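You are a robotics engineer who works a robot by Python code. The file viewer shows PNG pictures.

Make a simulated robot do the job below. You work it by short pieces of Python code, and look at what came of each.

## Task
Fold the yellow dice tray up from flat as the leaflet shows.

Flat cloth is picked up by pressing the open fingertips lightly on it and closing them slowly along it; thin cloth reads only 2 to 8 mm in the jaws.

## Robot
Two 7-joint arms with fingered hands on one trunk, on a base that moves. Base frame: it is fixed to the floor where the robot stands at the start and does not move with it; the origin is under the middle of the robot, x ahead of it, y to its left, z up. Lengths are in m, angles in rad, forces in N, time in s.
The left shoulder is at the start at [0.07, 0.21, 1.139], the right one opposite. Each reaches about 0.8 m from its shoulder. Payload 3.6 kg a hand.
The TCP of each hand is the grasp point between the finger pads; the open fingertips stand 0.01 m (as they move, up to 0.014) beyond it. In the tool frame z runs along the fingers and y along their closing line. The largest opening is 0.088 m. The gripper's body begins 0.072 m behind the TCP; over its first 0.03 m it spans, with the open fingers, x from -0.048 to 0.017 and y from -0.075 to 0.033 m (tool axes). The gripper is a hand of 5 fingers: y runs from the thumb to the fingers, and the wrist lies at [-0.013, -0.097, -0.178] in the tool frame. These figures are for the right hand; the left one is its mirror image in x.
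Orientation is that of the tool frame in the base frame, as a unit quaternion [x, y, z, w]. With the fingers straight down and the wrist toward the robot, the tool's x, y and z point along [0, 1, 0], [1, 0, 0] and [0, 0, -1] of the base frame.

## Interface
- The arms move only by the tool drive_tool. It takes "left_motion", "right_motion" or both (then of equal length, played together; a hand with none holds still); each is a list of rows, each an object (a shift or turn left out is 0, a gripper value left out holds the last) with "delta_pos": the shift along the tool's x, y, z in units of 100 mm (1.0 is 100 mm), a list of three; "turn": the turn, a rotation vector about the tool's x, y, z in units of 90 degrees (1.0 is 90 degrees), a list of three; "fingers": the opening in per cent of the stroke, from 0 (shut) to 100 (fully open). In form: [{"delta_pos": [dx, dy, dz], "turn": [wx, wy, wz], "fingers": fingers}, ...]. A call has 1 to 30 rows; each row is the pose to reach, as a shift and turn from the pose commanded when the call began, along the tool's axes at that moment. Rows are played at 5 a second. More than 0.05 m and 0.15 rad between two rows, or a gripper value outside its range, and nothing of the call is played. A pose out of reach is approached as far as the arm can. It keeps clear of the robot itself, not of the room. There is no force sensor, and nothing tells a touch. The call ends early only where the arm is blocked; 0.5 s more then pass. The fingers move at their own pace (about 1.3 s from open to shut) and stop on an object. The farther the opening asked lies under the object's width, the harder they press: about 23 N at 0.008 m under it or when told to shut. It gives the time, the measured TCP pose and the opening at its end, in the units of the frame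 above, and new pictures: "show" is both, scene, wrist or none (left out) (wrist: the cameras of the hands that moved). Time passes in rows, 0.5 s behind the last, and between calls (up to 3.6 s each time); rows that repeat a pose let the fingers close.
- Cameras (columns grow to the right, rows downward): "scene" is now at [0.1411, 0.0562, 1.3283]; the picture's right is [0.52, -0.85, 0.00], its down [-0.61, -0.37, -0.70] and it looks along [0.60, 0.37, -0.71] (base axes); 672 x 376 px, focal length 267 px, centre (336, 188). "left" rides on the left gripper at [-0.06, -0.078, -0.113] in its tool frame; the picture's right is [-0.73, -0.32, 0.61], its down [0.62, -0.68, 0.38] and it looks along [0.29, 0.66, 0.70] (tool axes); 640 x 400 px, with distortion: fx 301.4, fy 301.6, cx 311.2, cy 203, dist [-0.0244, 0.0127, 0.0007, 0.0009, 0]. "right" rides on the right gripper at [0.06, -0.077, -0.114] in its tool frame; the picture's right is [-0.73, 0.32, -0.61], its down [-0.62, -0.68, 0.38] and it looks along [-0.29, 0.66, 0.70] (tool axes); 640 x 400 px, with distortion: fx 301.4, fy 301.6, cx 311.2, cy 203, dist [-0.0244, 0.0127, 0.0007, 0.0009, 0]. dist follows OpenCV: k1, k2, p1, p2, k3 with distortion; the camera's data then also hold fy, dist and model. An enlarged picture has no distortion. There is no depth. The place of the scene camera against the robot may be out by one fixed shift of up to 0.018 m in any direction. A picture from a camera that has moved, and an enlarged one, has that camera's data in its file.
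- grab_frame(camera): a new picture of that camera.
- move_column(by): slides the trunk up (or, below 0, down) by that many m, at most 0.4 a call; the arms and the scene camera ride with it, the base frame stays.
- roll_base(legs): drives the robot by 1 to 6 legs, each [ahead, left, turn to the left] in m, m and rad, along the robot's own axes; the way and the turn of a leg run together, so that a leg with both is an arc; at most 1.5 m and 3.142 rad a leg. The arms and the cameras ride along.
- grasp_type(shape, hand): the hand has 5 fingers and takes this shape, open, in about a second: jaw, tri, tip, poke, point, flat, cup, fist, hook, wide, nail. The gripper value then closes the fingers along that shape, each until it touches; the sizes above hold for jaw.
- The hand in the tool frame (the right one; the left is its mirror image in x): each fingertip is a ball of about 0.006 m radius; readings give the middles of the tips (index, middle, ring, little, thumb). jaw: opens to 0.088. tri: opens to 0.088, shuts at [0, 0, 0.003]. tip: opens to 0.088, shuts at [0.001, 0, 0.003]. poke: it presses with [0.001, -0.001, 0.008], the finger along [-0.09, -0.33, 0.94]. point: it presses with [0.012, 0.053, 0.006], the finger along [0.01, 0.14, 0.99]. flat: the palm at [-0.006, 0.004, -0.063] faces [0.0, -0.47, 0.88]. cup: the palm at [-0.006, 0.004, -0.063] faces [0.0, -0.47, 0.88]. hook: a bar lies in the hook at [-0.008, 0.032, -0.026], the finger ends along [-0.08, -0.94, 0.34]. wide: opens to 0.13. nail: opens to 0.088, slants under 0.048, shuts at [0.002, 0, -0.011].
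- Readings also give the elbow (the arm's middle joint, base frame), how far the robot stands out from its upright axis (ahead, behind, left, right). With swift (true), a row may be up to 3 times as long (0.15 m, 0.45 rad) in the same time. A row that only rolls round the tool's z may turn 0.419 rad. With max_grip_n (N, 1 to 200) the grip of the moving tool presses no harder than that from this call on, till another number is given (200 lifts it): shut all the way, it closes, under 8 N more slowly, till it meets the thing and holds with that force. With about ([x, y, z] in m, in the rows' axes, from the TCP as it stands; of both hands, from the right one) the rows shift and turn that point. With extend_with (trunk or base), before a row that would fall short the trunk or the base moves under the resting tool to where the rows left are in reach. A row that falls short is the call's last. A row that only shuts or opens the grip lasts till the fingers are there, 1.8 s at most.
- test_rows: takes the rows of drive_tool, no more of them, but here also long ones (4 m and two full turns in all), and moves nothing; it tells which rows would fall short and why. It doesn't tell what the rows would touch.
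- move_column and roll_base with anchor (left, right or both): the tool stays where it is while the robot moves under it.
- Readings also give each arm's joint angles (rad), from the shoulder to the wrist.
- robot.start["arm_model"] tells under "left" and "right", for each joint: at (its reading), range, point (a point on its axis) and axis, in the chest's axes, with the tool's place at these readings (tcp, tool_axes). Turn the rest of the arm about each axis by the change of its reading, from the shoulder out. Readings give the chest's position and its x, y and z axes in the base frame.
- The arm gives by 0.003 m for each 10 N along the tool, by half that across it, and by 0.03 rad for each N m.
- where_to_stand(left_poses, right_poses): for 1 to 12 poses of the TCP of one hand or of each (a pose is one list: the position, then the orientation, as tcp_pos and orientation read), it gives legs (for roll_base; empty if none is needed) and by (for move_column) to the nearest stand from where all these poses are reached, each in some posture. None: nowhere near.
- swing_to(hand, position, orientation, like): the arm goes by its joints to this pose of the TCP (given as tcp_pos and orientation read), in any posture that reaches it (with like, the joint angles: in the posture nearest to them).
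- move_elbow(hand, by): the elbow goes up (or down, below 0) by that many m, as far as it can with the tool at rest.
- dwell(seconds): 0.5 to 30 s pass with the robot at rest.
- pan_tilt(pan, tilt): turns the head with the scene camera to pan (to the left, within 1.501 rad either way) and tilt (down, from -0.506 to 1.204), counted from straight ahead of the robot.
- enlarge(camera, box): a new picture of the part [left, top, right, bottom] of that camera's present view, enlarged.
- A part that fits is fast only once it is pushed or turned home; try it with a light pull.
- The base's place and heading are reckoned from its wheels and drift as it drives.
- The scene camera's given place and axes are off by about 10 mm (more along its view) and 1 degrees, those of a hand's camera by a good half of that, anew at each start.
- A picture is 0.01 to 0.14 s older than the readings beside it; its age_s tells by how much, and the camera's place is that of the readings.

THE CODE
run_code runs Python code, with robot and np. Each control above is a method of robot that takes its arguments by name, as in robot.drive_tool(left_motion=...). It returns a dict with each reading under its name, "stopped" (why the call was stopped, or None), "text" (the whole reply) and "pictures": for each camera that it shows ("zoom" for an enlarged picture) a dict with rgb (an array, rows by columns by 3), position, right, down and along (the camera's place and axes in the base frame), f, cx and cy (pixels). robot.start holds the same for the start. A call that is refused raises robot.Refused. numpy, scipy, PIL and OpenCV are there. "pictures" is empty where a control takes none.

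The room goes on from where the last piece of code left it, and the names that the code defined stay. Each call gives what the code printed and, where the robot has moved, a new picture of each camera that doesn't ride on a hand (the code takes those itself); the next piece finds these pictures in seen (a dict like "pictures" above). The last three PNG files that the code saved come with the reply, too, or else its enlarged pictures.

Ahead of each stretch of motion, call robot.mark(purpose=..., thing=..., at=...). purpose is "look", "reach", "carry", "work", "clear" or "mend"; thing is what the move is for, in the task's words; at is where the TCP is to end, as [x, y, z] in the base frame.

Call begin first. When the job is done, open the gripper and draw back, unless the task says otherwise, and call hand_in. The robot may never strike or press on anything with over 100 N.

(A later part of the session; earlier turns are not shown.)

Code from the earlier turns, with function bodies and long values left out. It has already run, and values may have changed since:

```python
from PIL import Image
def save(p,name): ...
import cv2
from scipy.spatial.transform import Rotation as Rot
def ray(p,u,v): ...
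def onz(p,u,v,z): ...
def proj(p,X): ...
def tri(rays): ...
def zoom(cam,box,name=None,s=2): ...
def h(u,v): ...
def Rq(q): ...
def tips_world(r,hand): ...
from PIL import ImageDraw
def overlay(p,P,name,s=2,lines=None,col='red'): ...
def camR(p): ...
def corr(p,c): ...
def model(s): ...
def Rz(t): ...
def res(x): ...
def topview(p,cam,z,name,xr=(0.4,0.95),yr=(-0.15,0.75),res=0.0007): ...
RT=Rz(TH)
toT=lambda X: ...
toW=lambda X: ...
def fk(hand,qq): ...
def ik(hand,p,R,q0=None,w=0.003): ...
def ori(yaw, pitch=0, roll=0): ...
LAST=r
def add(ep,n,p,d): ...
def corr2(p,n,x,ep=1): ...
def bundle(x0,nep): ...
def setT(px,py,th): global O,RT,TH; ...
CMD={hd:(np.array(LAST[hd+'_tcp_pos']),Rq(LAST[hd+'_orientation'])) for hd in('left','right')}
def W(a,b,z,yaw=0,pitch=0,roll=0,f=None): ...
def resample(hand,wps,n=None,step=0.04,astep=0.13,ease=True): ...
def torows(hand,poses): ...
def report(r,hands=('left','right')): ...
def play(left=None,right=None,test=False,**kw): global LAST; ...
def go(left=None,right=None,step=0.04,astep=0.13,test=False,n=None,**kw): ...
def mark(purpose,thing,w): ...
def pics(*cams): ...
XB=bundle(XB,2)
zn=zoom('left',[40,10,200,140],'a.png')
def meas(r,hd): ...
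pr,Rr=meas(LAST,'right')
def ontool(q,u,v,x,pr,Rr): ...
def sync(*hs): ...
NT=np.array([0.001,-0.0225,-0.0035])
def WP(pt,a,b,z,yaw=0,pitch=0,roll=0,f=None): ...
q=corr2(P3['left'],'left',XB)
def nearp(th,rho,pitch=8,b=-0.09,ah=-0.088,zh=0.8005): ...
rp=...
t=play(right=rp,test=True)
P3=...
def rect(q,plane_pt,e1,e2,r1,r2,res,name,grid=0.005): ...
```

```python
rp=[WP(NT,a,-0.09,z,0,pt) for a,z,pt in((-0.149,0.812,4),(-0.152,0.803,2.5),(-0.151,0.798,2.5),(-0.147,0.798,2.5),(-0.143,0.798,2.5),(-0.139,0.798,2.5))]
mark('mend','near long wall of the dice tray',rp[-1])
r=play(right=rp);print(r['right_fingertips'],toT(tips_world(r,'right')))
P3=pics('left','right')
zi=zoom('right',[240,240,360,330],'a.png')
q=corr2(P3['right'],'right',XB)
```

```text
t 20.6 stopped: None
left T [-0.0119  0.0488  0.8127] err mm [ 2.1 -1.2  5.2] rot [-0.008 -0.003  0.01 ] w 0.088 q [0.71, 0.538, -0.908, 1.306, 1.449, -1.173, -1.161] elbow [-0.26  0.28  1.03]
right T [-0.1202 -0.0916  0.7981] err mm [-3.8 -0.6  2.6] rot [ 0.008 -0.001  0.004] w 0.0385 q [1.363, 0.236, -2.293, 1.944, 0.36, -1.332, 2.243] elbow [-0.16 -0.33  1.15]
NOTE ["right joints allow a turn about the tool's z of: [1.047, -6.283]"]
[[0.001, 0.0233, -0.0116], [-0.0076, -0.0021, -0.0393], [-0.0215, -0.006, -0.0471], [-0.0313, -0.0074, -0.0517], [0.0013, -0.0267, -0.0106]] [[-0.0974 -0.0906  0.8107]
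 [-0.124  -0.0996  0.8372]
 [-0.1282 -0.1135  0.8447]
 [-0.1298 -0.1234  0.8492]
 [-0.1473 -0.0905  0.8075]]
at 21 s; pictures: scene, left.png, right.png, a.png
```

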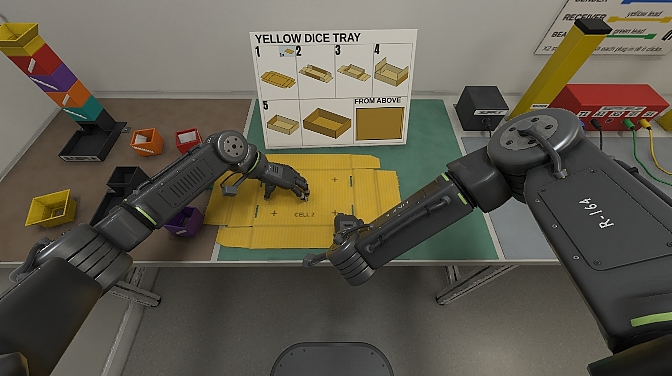

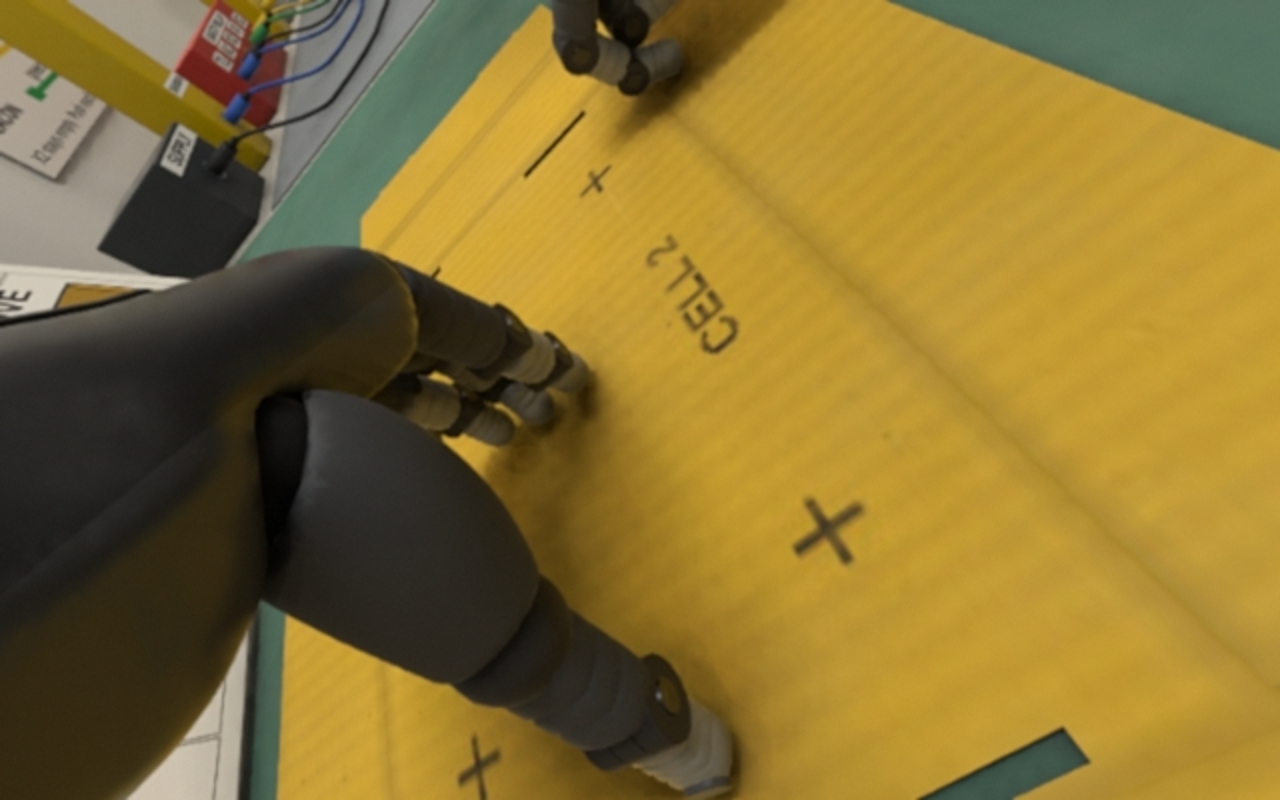

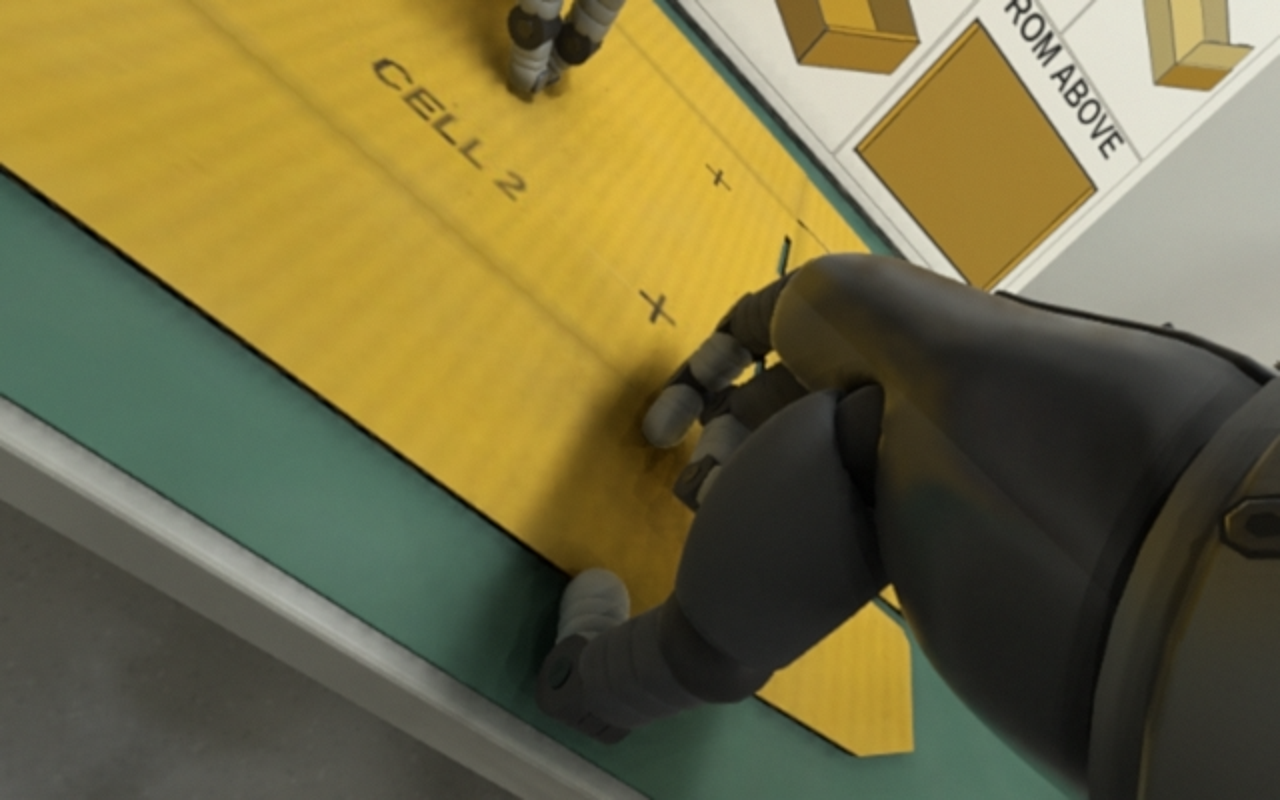

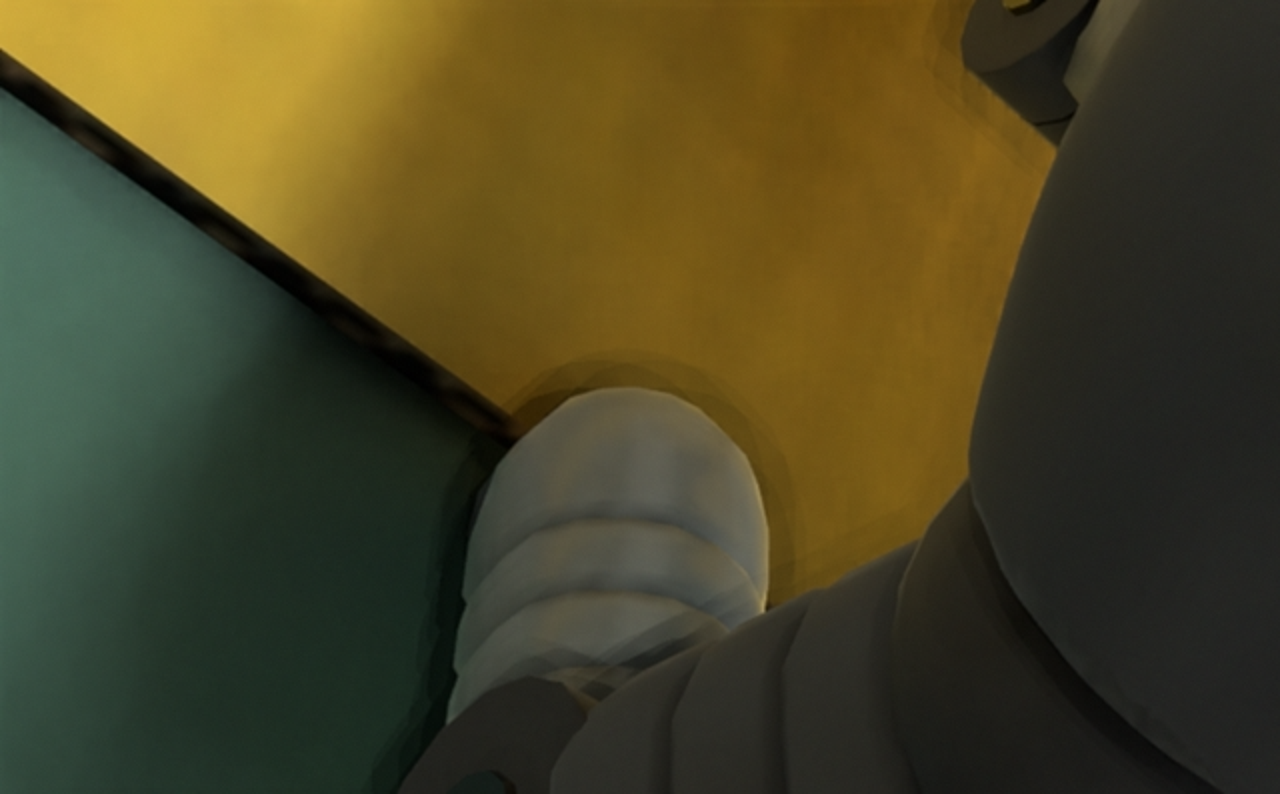

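```python
q=corr2(P3['right'],'right',XB)
for uv in [(2,164),(300,381),(560,565),(657,307),(718,177),(858,755)]: print(uv,toT(onz(q,*h(*uv),0.802)))
q=corr2(P3['left'],'left',XB)
for uv in [(828,531),(596,181),(479,767),(888,1),(1278,148)]: print(uv,toT(onz(q,*h(*uv),0.802)))
zq=zoom('scene',[205,140,335,260],'a.png')
zi2=zoom('left',[265,0,375,70],'b.png')
zi3=zoom('right',[0,50,110,120],'c.png')
```

```text
(2, 164) [-0.145   0.0311  0.802 ]
(300, 381) [-0.1448 -0.0214  0.802 ]
(560, 565) [-0.1436 -0.0818  0.802 ]
(657, 307) [-0.052  -0.0765  0.802 ]
(718, 177) [ 0.0503 -0.0758  0.802 ]
(858, 755) [-0.1372 -0.1811  0.802 ]
(828, 531) [-0.0518  0.0759  0.802 ]
(596, 181) [-0.0508 -0.0796  0.802 ]
(479, 767) [0.0524 0.0765 0.802 ]
(888, 1) [-0.1449 -0.0365  0.802 ]
(1278, 148) [-0.1461  0.0649  0.802 ]
at 21 s; pictures: a.png, b.png, c.png
```

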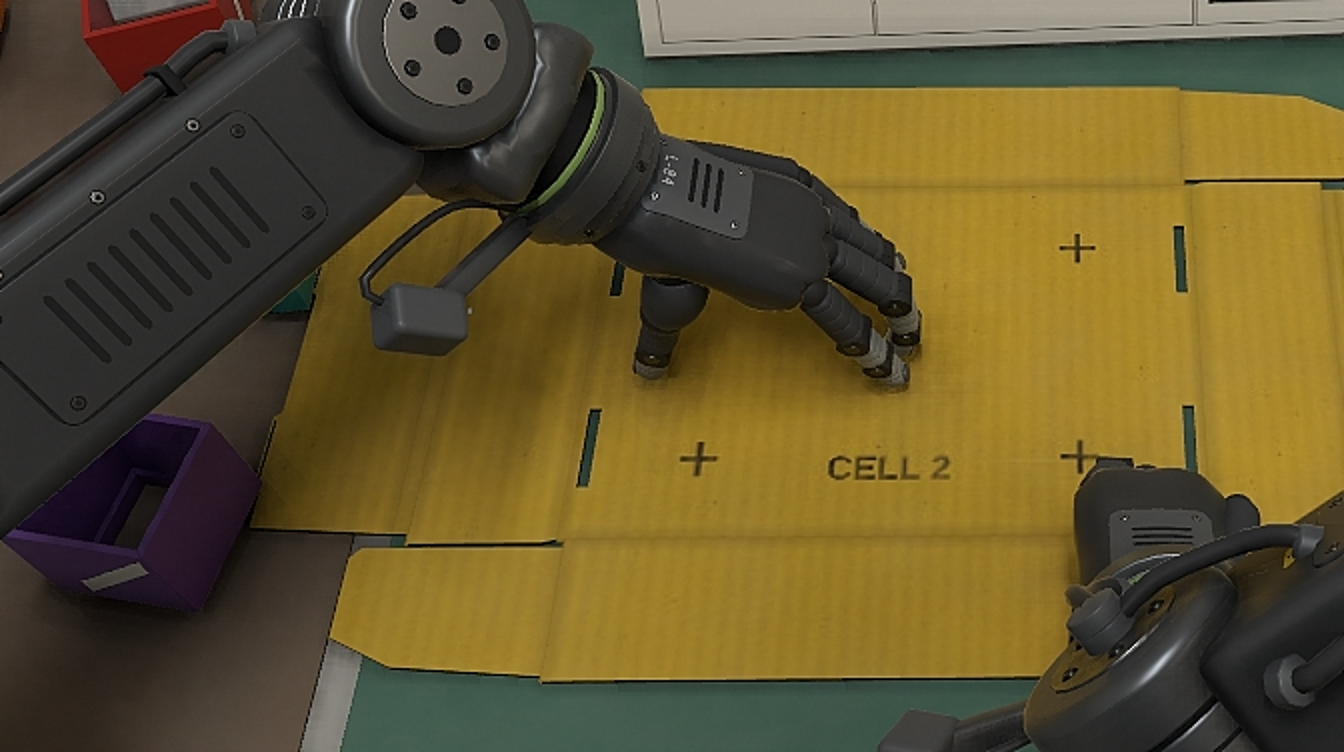

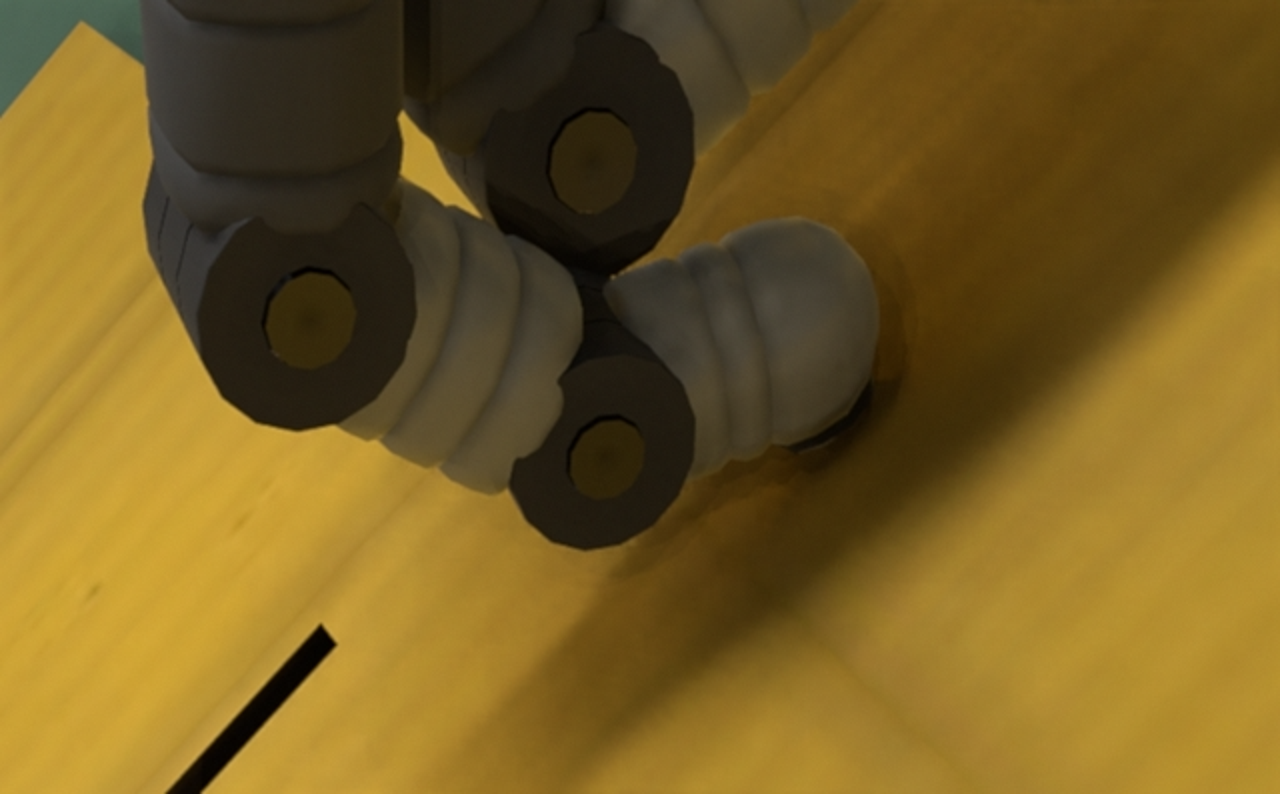

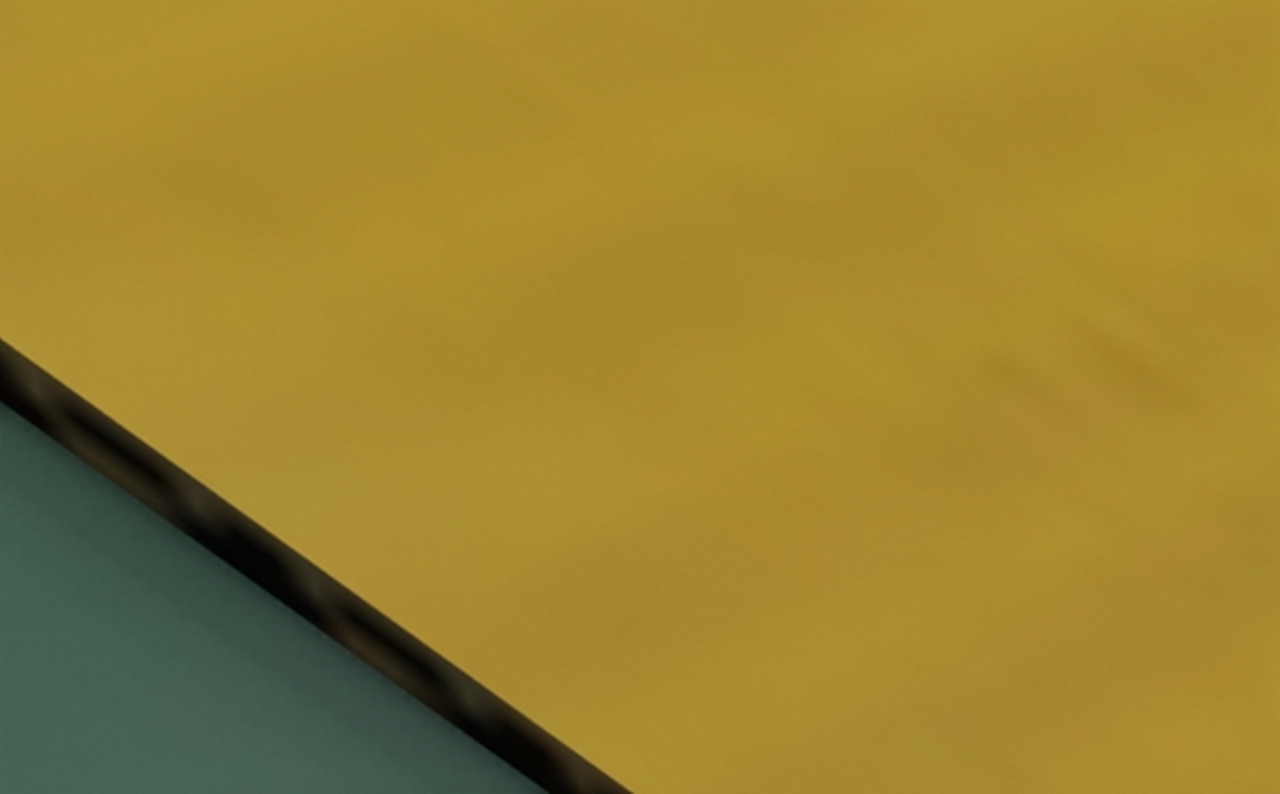

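```python
rp=[nearp(th,0.0528,2.5,ah=-0.0862) for th in(0,3,7,11,15)]
mark('work','near long wall of the dice tray',rp[-1])
r=play(right=rp);print(r['right_fingertips'])
P3=pics('left','right')
zi=zoom('right',[240,240,360,330],'a.png')
```

```text
t 22.1 stopped: None
left T [-0.0105  0.0489  0.812 ] err mm [ 3.5 -1.1  4.5] rot [-0.009 -0.005  0.01 ] w 0.0877 q [0.709, 0.539, -0.909, 1.307, 1.449, -1.173, -1.161] elbow [-0.26  0.28  1.03]
right T [-0.1176 -0.0908  0.8103] err mm [-3.   0.2 -1.4] rot [ 0.007  0.003 -0.003] w 0.0398 q [1.401, 0.237, -2.285, 1.977, 0.394, -1.34, 2.239] elbow [-0.16 -0.33  1.16]
NOTE ["right joints allow a turn about the tool's z of: [1.047, -6.283]"]
[[0.0008, 0.0256, -0.0112], [-0.0076, -0.0036, -0.0398], [-0.0215, -0.006, -0.0471], [-0.0313, -0.0074, -0.0517], [0.0001, -0.0256, -0.0119]]
at 22 s; pictures: scene, left.png, right.png, a.png
```

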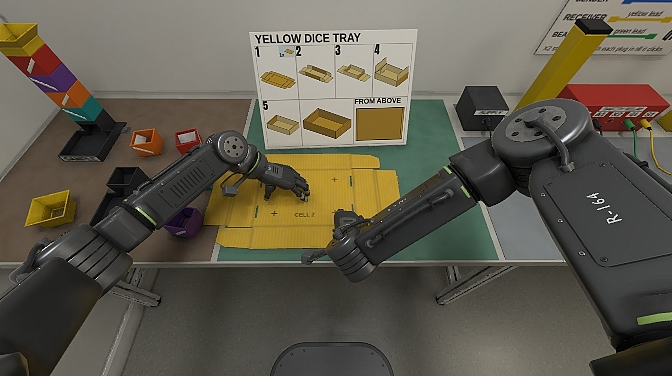

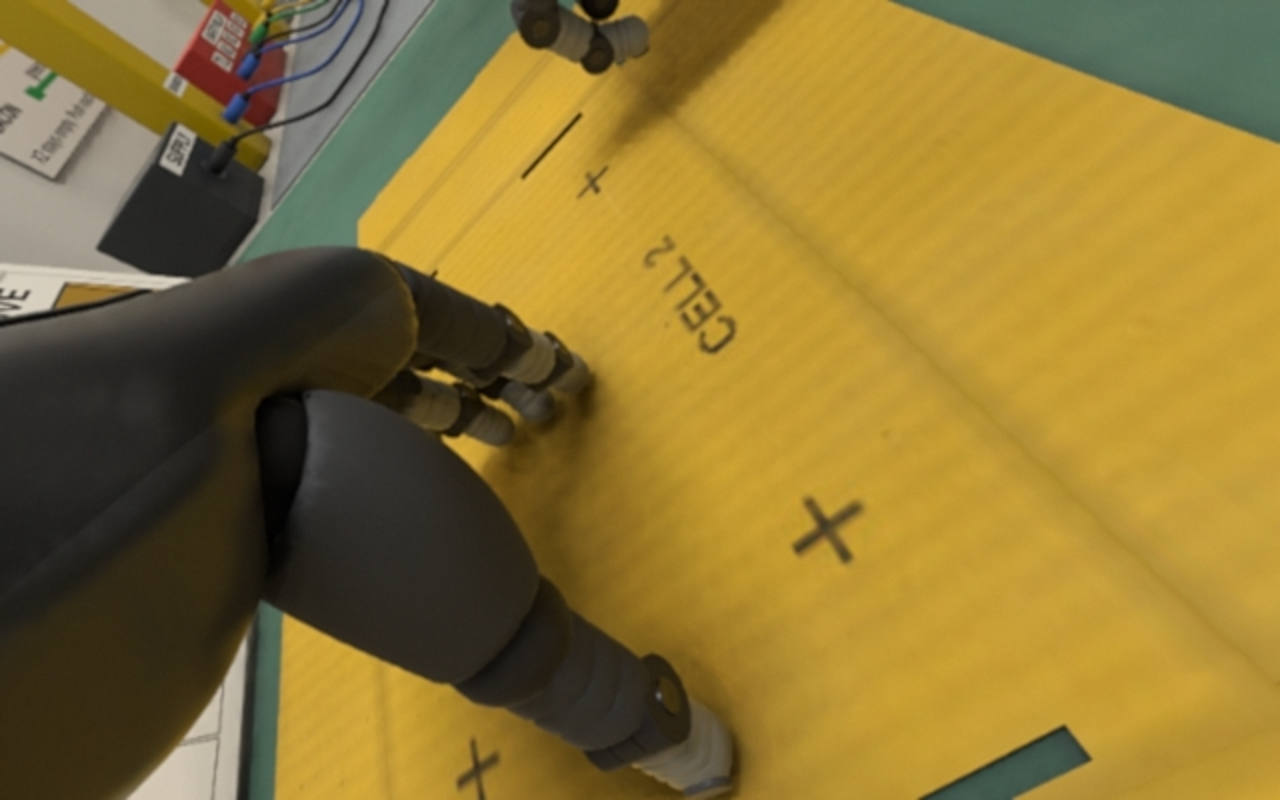

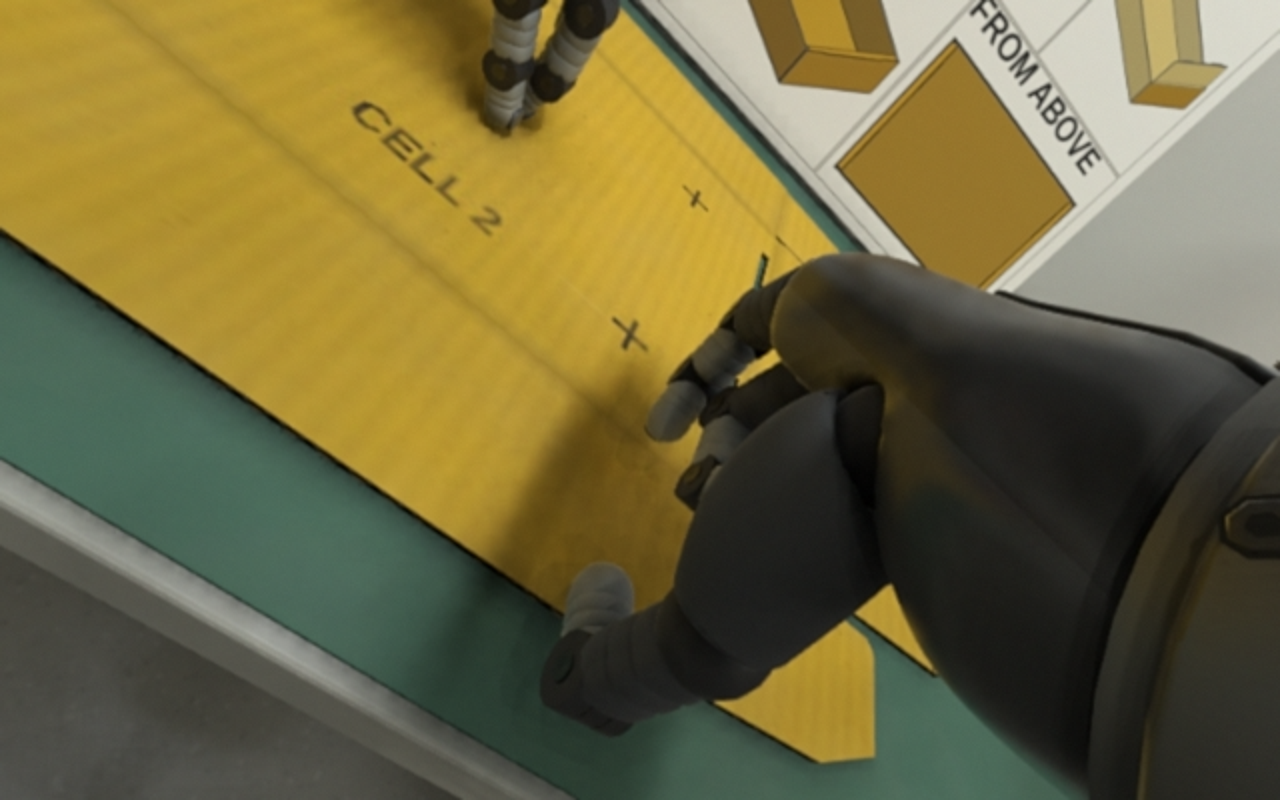

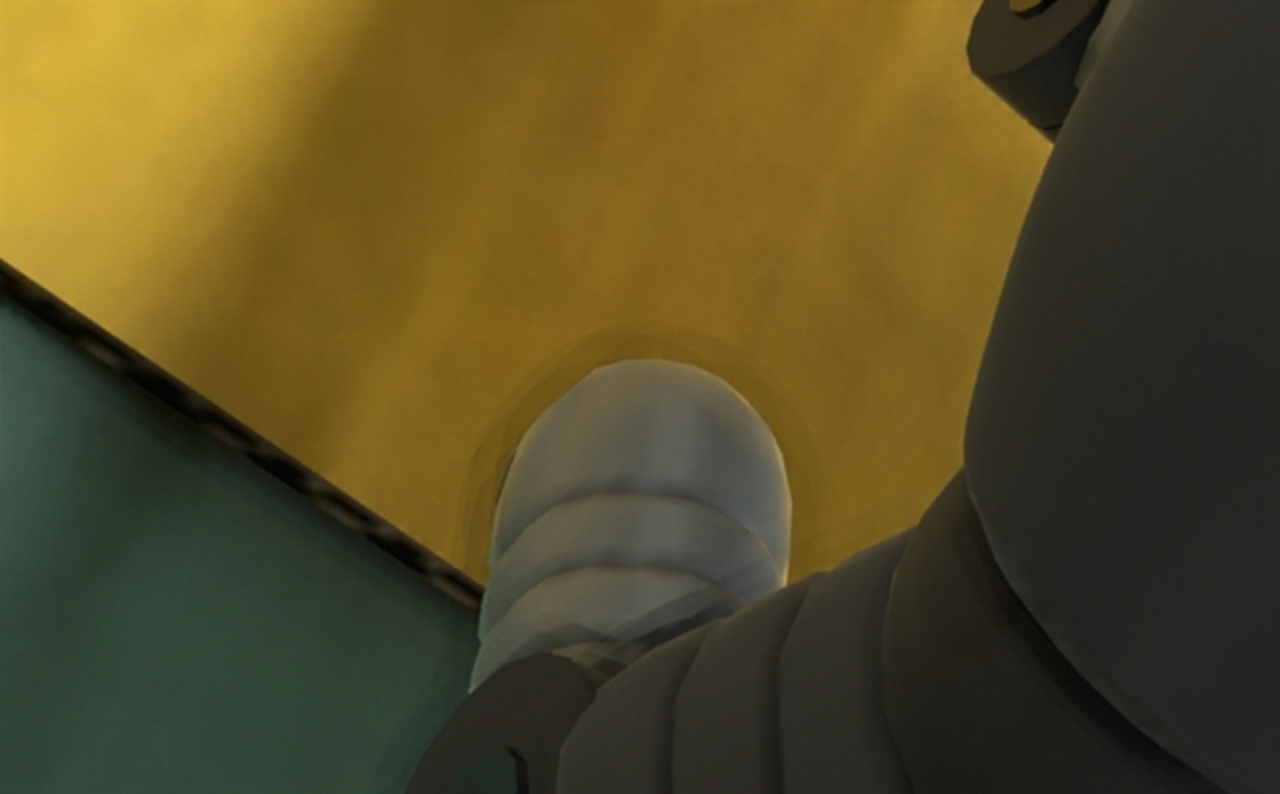

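```python
q=corr2(P3['right'],'right',XB)
for n,uv in [('mat',(2,461)),('mat',(300,637)),('edge1',(2,487)),('edge2',(2,505)),('edge2',(300,670))]: print(n,toT(onz(q,*h(*uv),0.80)))
zi=zoom('right',[0,200,160,340],'a.png')
sc=robot.grab_frame(camera='scene')['pictures']['scene']
zq=zoom('scene',[160,140,300,275],'b.png')
TJ=np.array([0,-0.05,0.001]);FJ=np.array([-0.002,0.05,0.0025])
mir=np.array([-1,1,1])
tests=[('left',TJ,(0.087,0.213,.806),-90,8),('left',TJ,(-0.08,0.05,.806),-90,10),('left',TJ,(-0.014,0.1,.808),-90,0),
('right',FJ,(0.155,-0.09,.806),0,-6),('right',FJ,(0.15,-0.09,.806),0,-40),('right',FJ,(0.06,-0.09,.85),0,-20),
('right',TJ,(-0.135,-0.09,.79),0,40),('right',TJ,(-0.135,-0.09,.79),25,40),('right',TJ,(-0.07,-0.09,.85),0,10),('right',TJ,(-0.07,-0.22,.79),0,40),('right',TJ,(-0.07,-0.22,.79),30,40),('left',TJ,(-0.07,0.22,.79),-30,40),
('right',FJ,(0,-0.14,.91),90,0),('right',FJ,(0,-0.11,.82),90,0),('right',FJ,(0,-0.07,.87),90,-15)]
for D in (0.47,0.52,0.57):
  for H in (1.229,1.29):
    out=[]
    for hd,pt_,(a,b,z),yw,pt in tests:
        R=ori(yw,pt);p=np.array([a+D,b,z-H])-R@(pt_*(mir if hd=='left' else 1))
        best=max((ik(hd,p,R,q0) for q0 in (None,[0.7,0.5,-0.9 if hd=='left' else -2.0,1.4,1.4,-1.1,-1 if hd=='left' else 1])),key=lambda o:o[2]-o[1]*100)
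        out.append(f'{best[1]*1000:.0f}/{best[2]:.2f}')
    print(D,H,' '.join(out))
```

```text
mat [-0.1712  0.0019  0.8   ]
mat [-0.1711 -0.0489  0.8   ]
edge1 [-0.1741 -0.001   0.8   ]
edge2 [-0.1761 -0.003   0.8   ]
edge2 [-0.1753 -0.0522  0.8   ]
0.47 1.229 0/0.30 0/0.68 0/0.58 0/0.41 0/0.14 0/0.35 0/0.50 0/0.47 0/0.17 0/0.54 0/0.56 0/0.65 0/0.43 0/0.51 0/0.44
0.47 1.29 0/0.23 0/0.69 0/0.60 0/0.48 16/0.17 0/0.36 0/0.61 0/0.72 0/0.33 0/0.79 0/0.89 0/0.90 0/0.47 0/0.52 0/0.48
0.52 1.229 9/0.10 0/0.63 0/0.52 0/0.48 36/0.15 0/0.37 0/0.58 0/0.56 0/0.13 0/0.66 0/0.48 0/0.78 0/0.37 0/0.44 0/0.41
0.52 1.29 32/0.16 0/0.64 0/0.53 0/0.59 54/0.16 0/0.39 0/0.66 0/0.81 0/0.34 0/0.89 0/1.03 0/1.03 0/0.40 0/0.44 0/0.45
0.57 1.229 47/0.15 0/0.57 0/0.44 0/0.51 75/0.16 0/0.38 0/0.68 0/0.68 0/0.24 0/0.80 0/0.93 0/0.94 0/0.29 0/0.34 0/0.35
0.57 1.29 69/0.16 0/0.56 0/0.42 12/0.17 92/0.16 0/0.41 0/0.70 0/0.87 0/0.36 0/0.80 0/1.10 0/1.10 0/0.31 0/0.31 0/0.38
at 22 s; pictures: a.png, b.png
```

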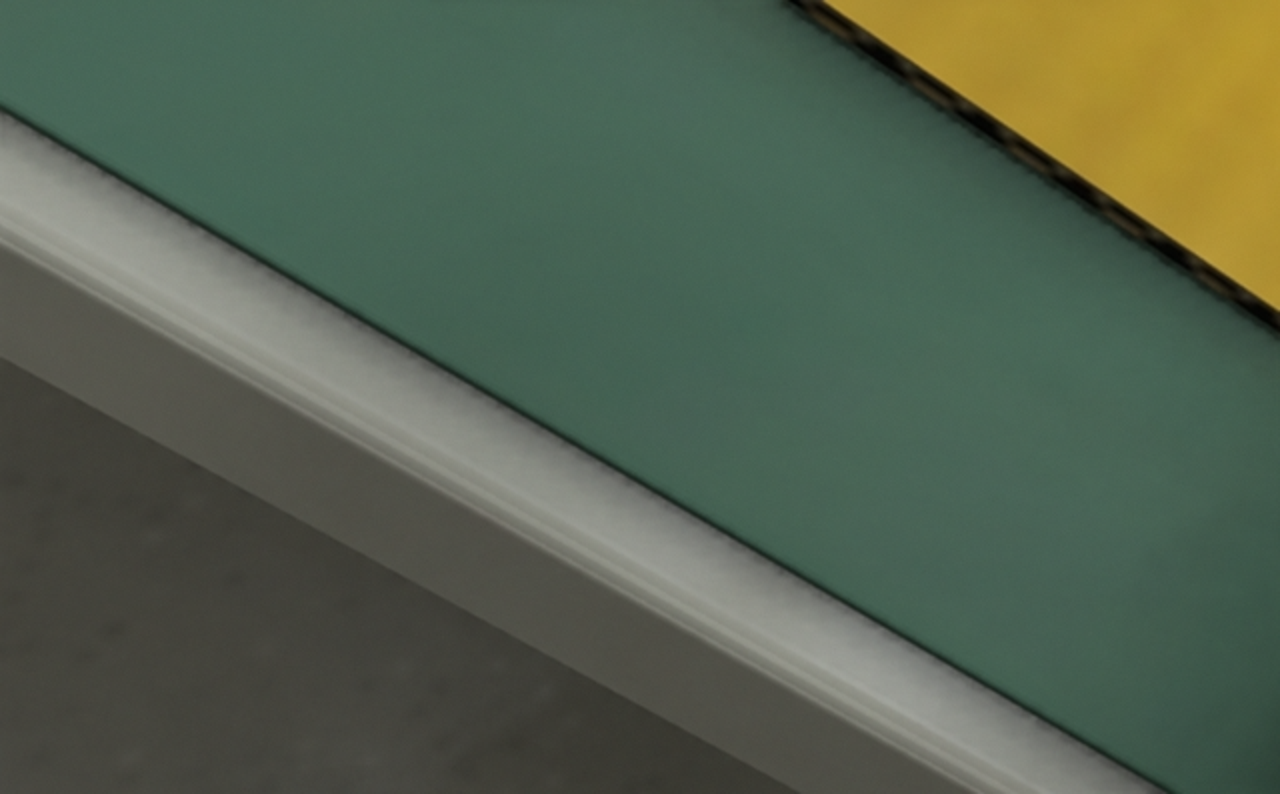

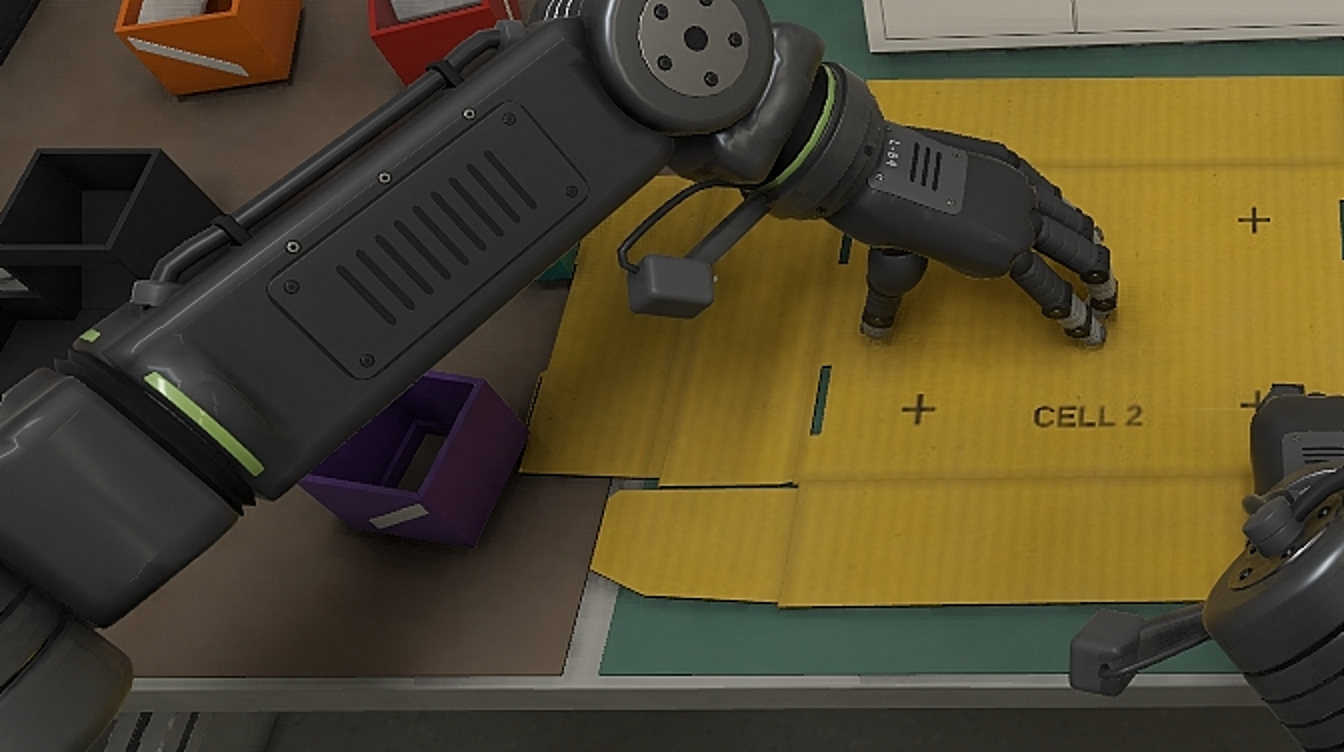

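```python
def shiftcmd(hd,d,rv=(0,0,0)):
    CMD[hd]=(CMD[hd][0]+RT@np.array(d),Rot.from_rotvec(RT@np.array(rv)).as_matrix()@CMD[hd][1])
def adapt(*hs,g=0.5):
    for hd in hs:
        p,R=meas(LAST,hd);CMD[hd]=(CMD[hd][0]+g*(p-CMD[hd][0]),Rot.from_rotvec(g*Rot.from_matrix(R@CMD[hd][1].T).as_rotvec()).as_matrix()@CMD[hd][1])
shiftcmd('right',(-0.0025,0,-0.0007),(0.005,0.002,-0.001));shiftcmd('left',(0.002,-0.0007,0.0005),(-0.005,-0.002,0.006))
TL=np.array([0.0004,-0.05,0.0018]);FR=np.array([-0.009,0.0503,0.0027])
L=[W(-0.008,0.056,0.832,-90,2,3),WP(TL,0.088,0.216,0.832,-90,8,15)]
Rw=[W(-0.10,-0.095,0.845,0,0,f=55),WP(FR,0.156,-0.10,0.832,0,-6,f=100)]
t=go(L,Rw,test=True)
if 'every row is in reach' in t['text']:
    mark('reach','far edge of the dice tray',Rw[-1])
    r=go(L,Rw);adapt('left','right')
    r=robot.grasp_type(shape='jaw',hand='right');LAST=r;report(r);adapt('left','right',g=0.35);print(r['right_fingertips'])
    P4=pics('left','right')
```

```text
every row is in reach
left fingertips at the last pose, as now bent (base frame): [[0.705, 0.417, 0.844], [0.718, 0.419, 0.847], [0.73, 0.423, 0.853], [0.738, 0.429, 0.872], [0.687, 0.514, 0.834]]
right fingertips at the last pose, as now bent (base frame): [[0.803, 0.228, 0.849], [0.78, 0.213, 0.881], [0.78, 0.2, 0.888], [0.782, 0.19, 0.893], [0.753, 0.215, 0.856]]
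t 25.2 stopped: None
left T [0.0849 0.167  0.8412] err mm [-2.3  0.3  0.6] rot [ 0.01  -0.001 -0.002] w 0.0879 q [0.824, 0.555, -0.703, 0.871, 1.66, -1.222, -1.766] elbow [-0.24  0.29  1.06]
right T [ 0.1063 -0.0914  0.8393] err mm [ 0.  -0.4 -0.6] rot [-0.006 -0.     0.   ] w 0.0821 q [1.395, 0.133, -2.002, 1.047, 1.051, -0.843, 1.278] elbow [-0.15 -0.29  1.16]
NOTE ["left joints allow a turn about the tool's z of: [0.349, -2.967]", "right joints allow a turn about the tool's z of: [0.698, -0.524]"]
t 26.1 stopped: None
left T [0.0847 0.1671 0.8411] err mm [-1.3  0.2  0.2] rot [ 0.003  0.002 -0.002] w 0.0879 q [0.824, 0.555, -0.703, 0.873, 1.66, -1.222, -1.765] elbow [-0.24  0.29  1.06]
right T [ 0.1063 -0.0916  0.8392] err mm [ 0.1 -0.3 -0.4] rot [-0.003 -0.     0.   ] w 0.0773 q [1.395, 0.133, -2.002, 1.045, 1.052, -0.843, 1.278] elbow [-0.15 -0.29  1.16]
[[0.0045, 0.0488, 0.0023], [-0.009, 0.0428, 0.0036], [-0.0231, 0.0434, 0.0018], [-0.0364, 0.0409, -0.0133], [0.0005, -0.0501, 0.0015]]
at 27 s; pictures: scene, left.png, right.png
```

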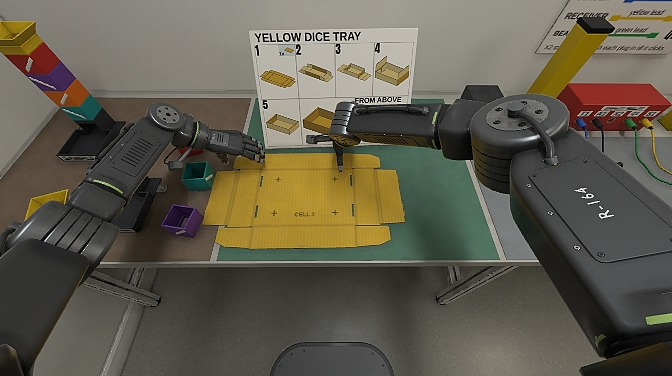

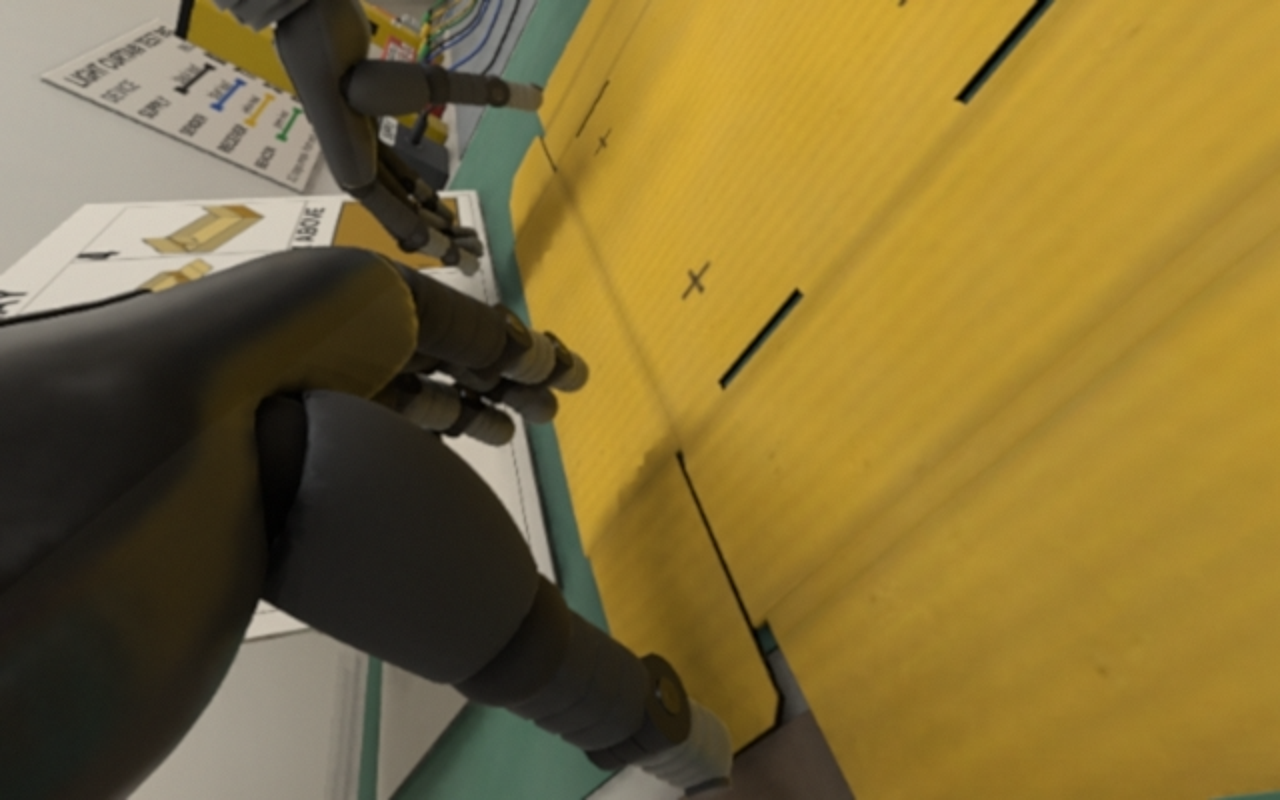

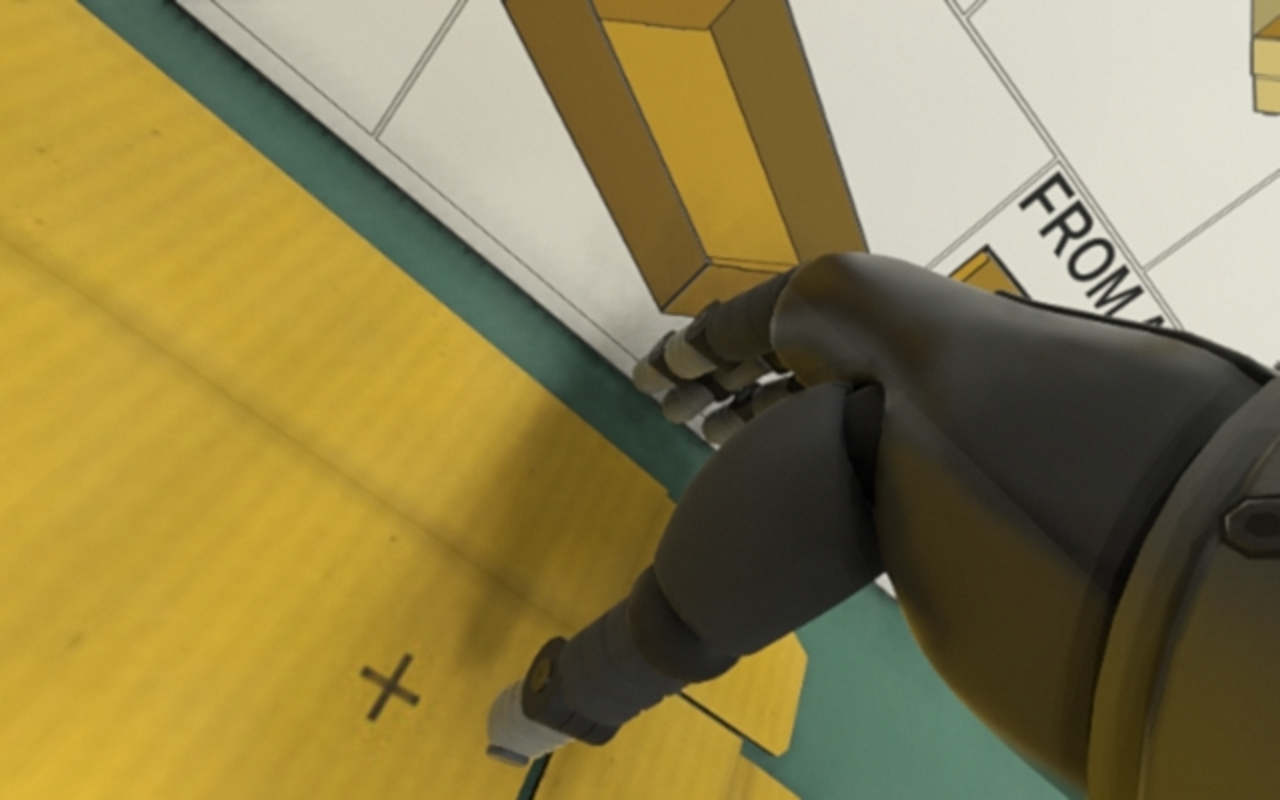

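```python
q=corr2(P4['right'],'right',XB)
for n,uv in [('edge',(300,185)),('edge',(600,434)),('corner',(668,489)),('leaf',(600,358)),('leaf',(300,107)),('cFR',(390,687))]: print(n,toT(onz(q,*h(*uv),0.802)))
q=corr2(P4['left'],'left',XB)
for n,uv in [('earc1',(779,700)),('earc2',(778,724)),('earend',(737,752)),('flapedge',(810,708)),('flapedge',(855,798)),('cFL',(696,281)),('leafcorner',(559,588))]: print(n,toT(onz(q,*h(*uv),0.802)))
print(toT(tips_world(LAST,'left')),toT(tips_world(LAST,'right')))
zq=zoom('scene',[170,125,290,200],'a.png')
```

```text
edge [0.1461 0.0224 0.802 ]
edge [ 0.1474 -0.0898  0.802 ]
corner [ 0.1482 -0.1213  0.802 ]
leaf [ 0.1714 -0.0763  0.802 ]
leaf [0.1666 0.0392 0.802 ]
cFR [ 0.0553 -0.0749  0.802 ]
earc1 [0.0888 0.205  0.802 ]
earc2 [0.0916 0.2089 0.802 ]
earend [0.1057 0.2088 0.802 ]
flapedge [0.0821 0.2099 0.802 ]
flapedge [0.0811 0.2272 0.802 ]
cFL [0.0528 0.0777 0.802 ]
leafcorner [0.1633 0.1281 0.802 ]
[[0.0802 0.1179 0.845 ]
 [0.0947 0.1185 0.8459]
 [0.1068 0.1183 0.8532]
 [0.1145 0.1223 0.8721]
 [0.0856 0.2164 0.8329]] [[ 0.1546 -0.0871  0.8318]
 [ 0.1485 -0.1006  0.8312]
 [ 0.1493 -0.1147  0.833 ]
 [ 0.1484 -0.1279  0.8484]
 [ 0.0564 -0.091   0.8429]]
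at 29 s; pictures: a.png
```

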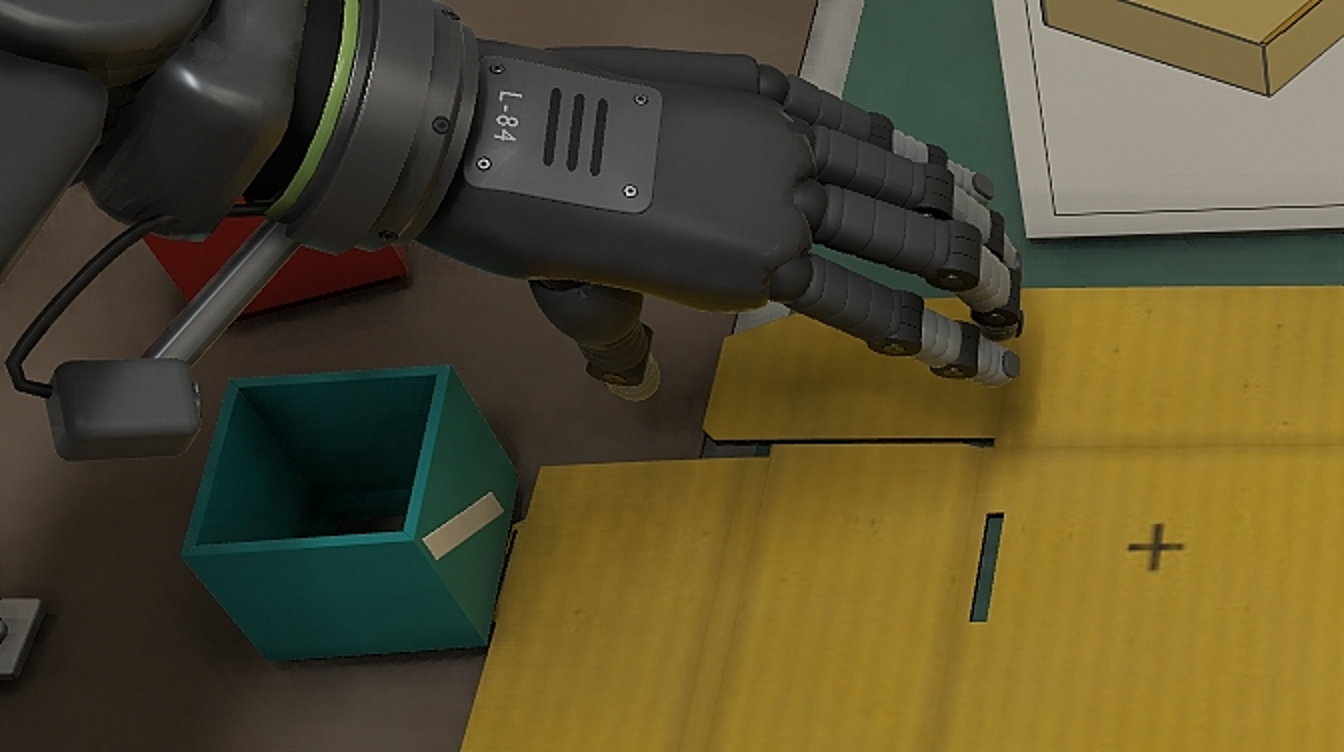

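```python
def both(da,db,z=0.8055): return WP(TL,0.0905+da,0.2175+db,z,-90,8,15),WP(FR,0.1567+da,-0.10+db,z,0,-6)
seq=[both(0,0,0.82),both(0,0,0.81),both(0,0)]
mark('reach','far edge of the dice tray',seq[-1][1])
seq+=[both(*d) for d in((-0.004,-0.005),(-0.012,-0.015),(-0.024,-0.03),(-0.038,-0.045),(-0.053,-0.056),(-0.065,-0.06))]
t=play([s[0] for s in seq],[s[1] for s in seq],test=True)
if 'every row is in reach' in t['text']:
    mark('carry','yellow dice tray',seq[-1][1])
    r=play([s[0] for s in seq],[s[1] for s in seq]);print(toT(tips_world(LAST,'left')),toT(tips_world(LAST,'right')))
    P4=pics('left','right')
```

```text
every row is in reach
left fingertips at the last pose, as now bent (base frame): [[0.659, 0.346, 0.818], [0.672, 0.35, 0.819], [0.684, 0.352, 0.827], [0.692, 0.359, 0.845], [0.641, 0.443, 0.806]]
right fingertips at the last pose, as now bent (base frame): [[0.774, 0.164, 0.808], [0.778, 0.15, 0.807], [0.782, 0.137, 0.809], [0.784, 0.124, 0.826], [0.679, 0.136, 0.819]]
t 31.1 stopped: None
left T [0.0254 0.1059 0.816 ] err mm [ 0.7 -2.3  1.9] rot [ 0.01  -0.001 -0.002] w 0.0879 q [0.606, 0.637, -0.749, 1.285, 1.587, -1.033, -1.531] elbow [-0.29  0.31  1.03]
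right T [ 0.0429 -0.1498  0.815 ] err mm [0.9 1.2 1.6] rot [ 0.001 -0.002  0.003] w 0.0802 q [1.396, 0.391, -2.061, 1.454, 0.792, -0.869, 1.538] elbow [-0.17 -0.37  1.16]
NOTE ["left joints allow a turn about the tool's z of: [2.094, -2.269]", "right joints allow a turn about the tool's z of: [1.396, -0.524]"]
[[0.0209 0.0567 0.8198]
 [0.0354 0.0573 0.8207]
 [0.0474 0.0571 0.828 ]
 [0.0551 0.0611 0.8469]
 [0.0269 0.1565 0.808 ]] [[ 0.0912 -0.1452  0.8077]
 [ 0.0932 -0.1592  0.8071]
 [ 0.0925 -0.1724  0.8097]
 [ 0.092  -0.1856  0.8264]
 [-0.0071 -0.1494  0.8186]]
at 32 s; pictures: scene, left.png, right.png
```

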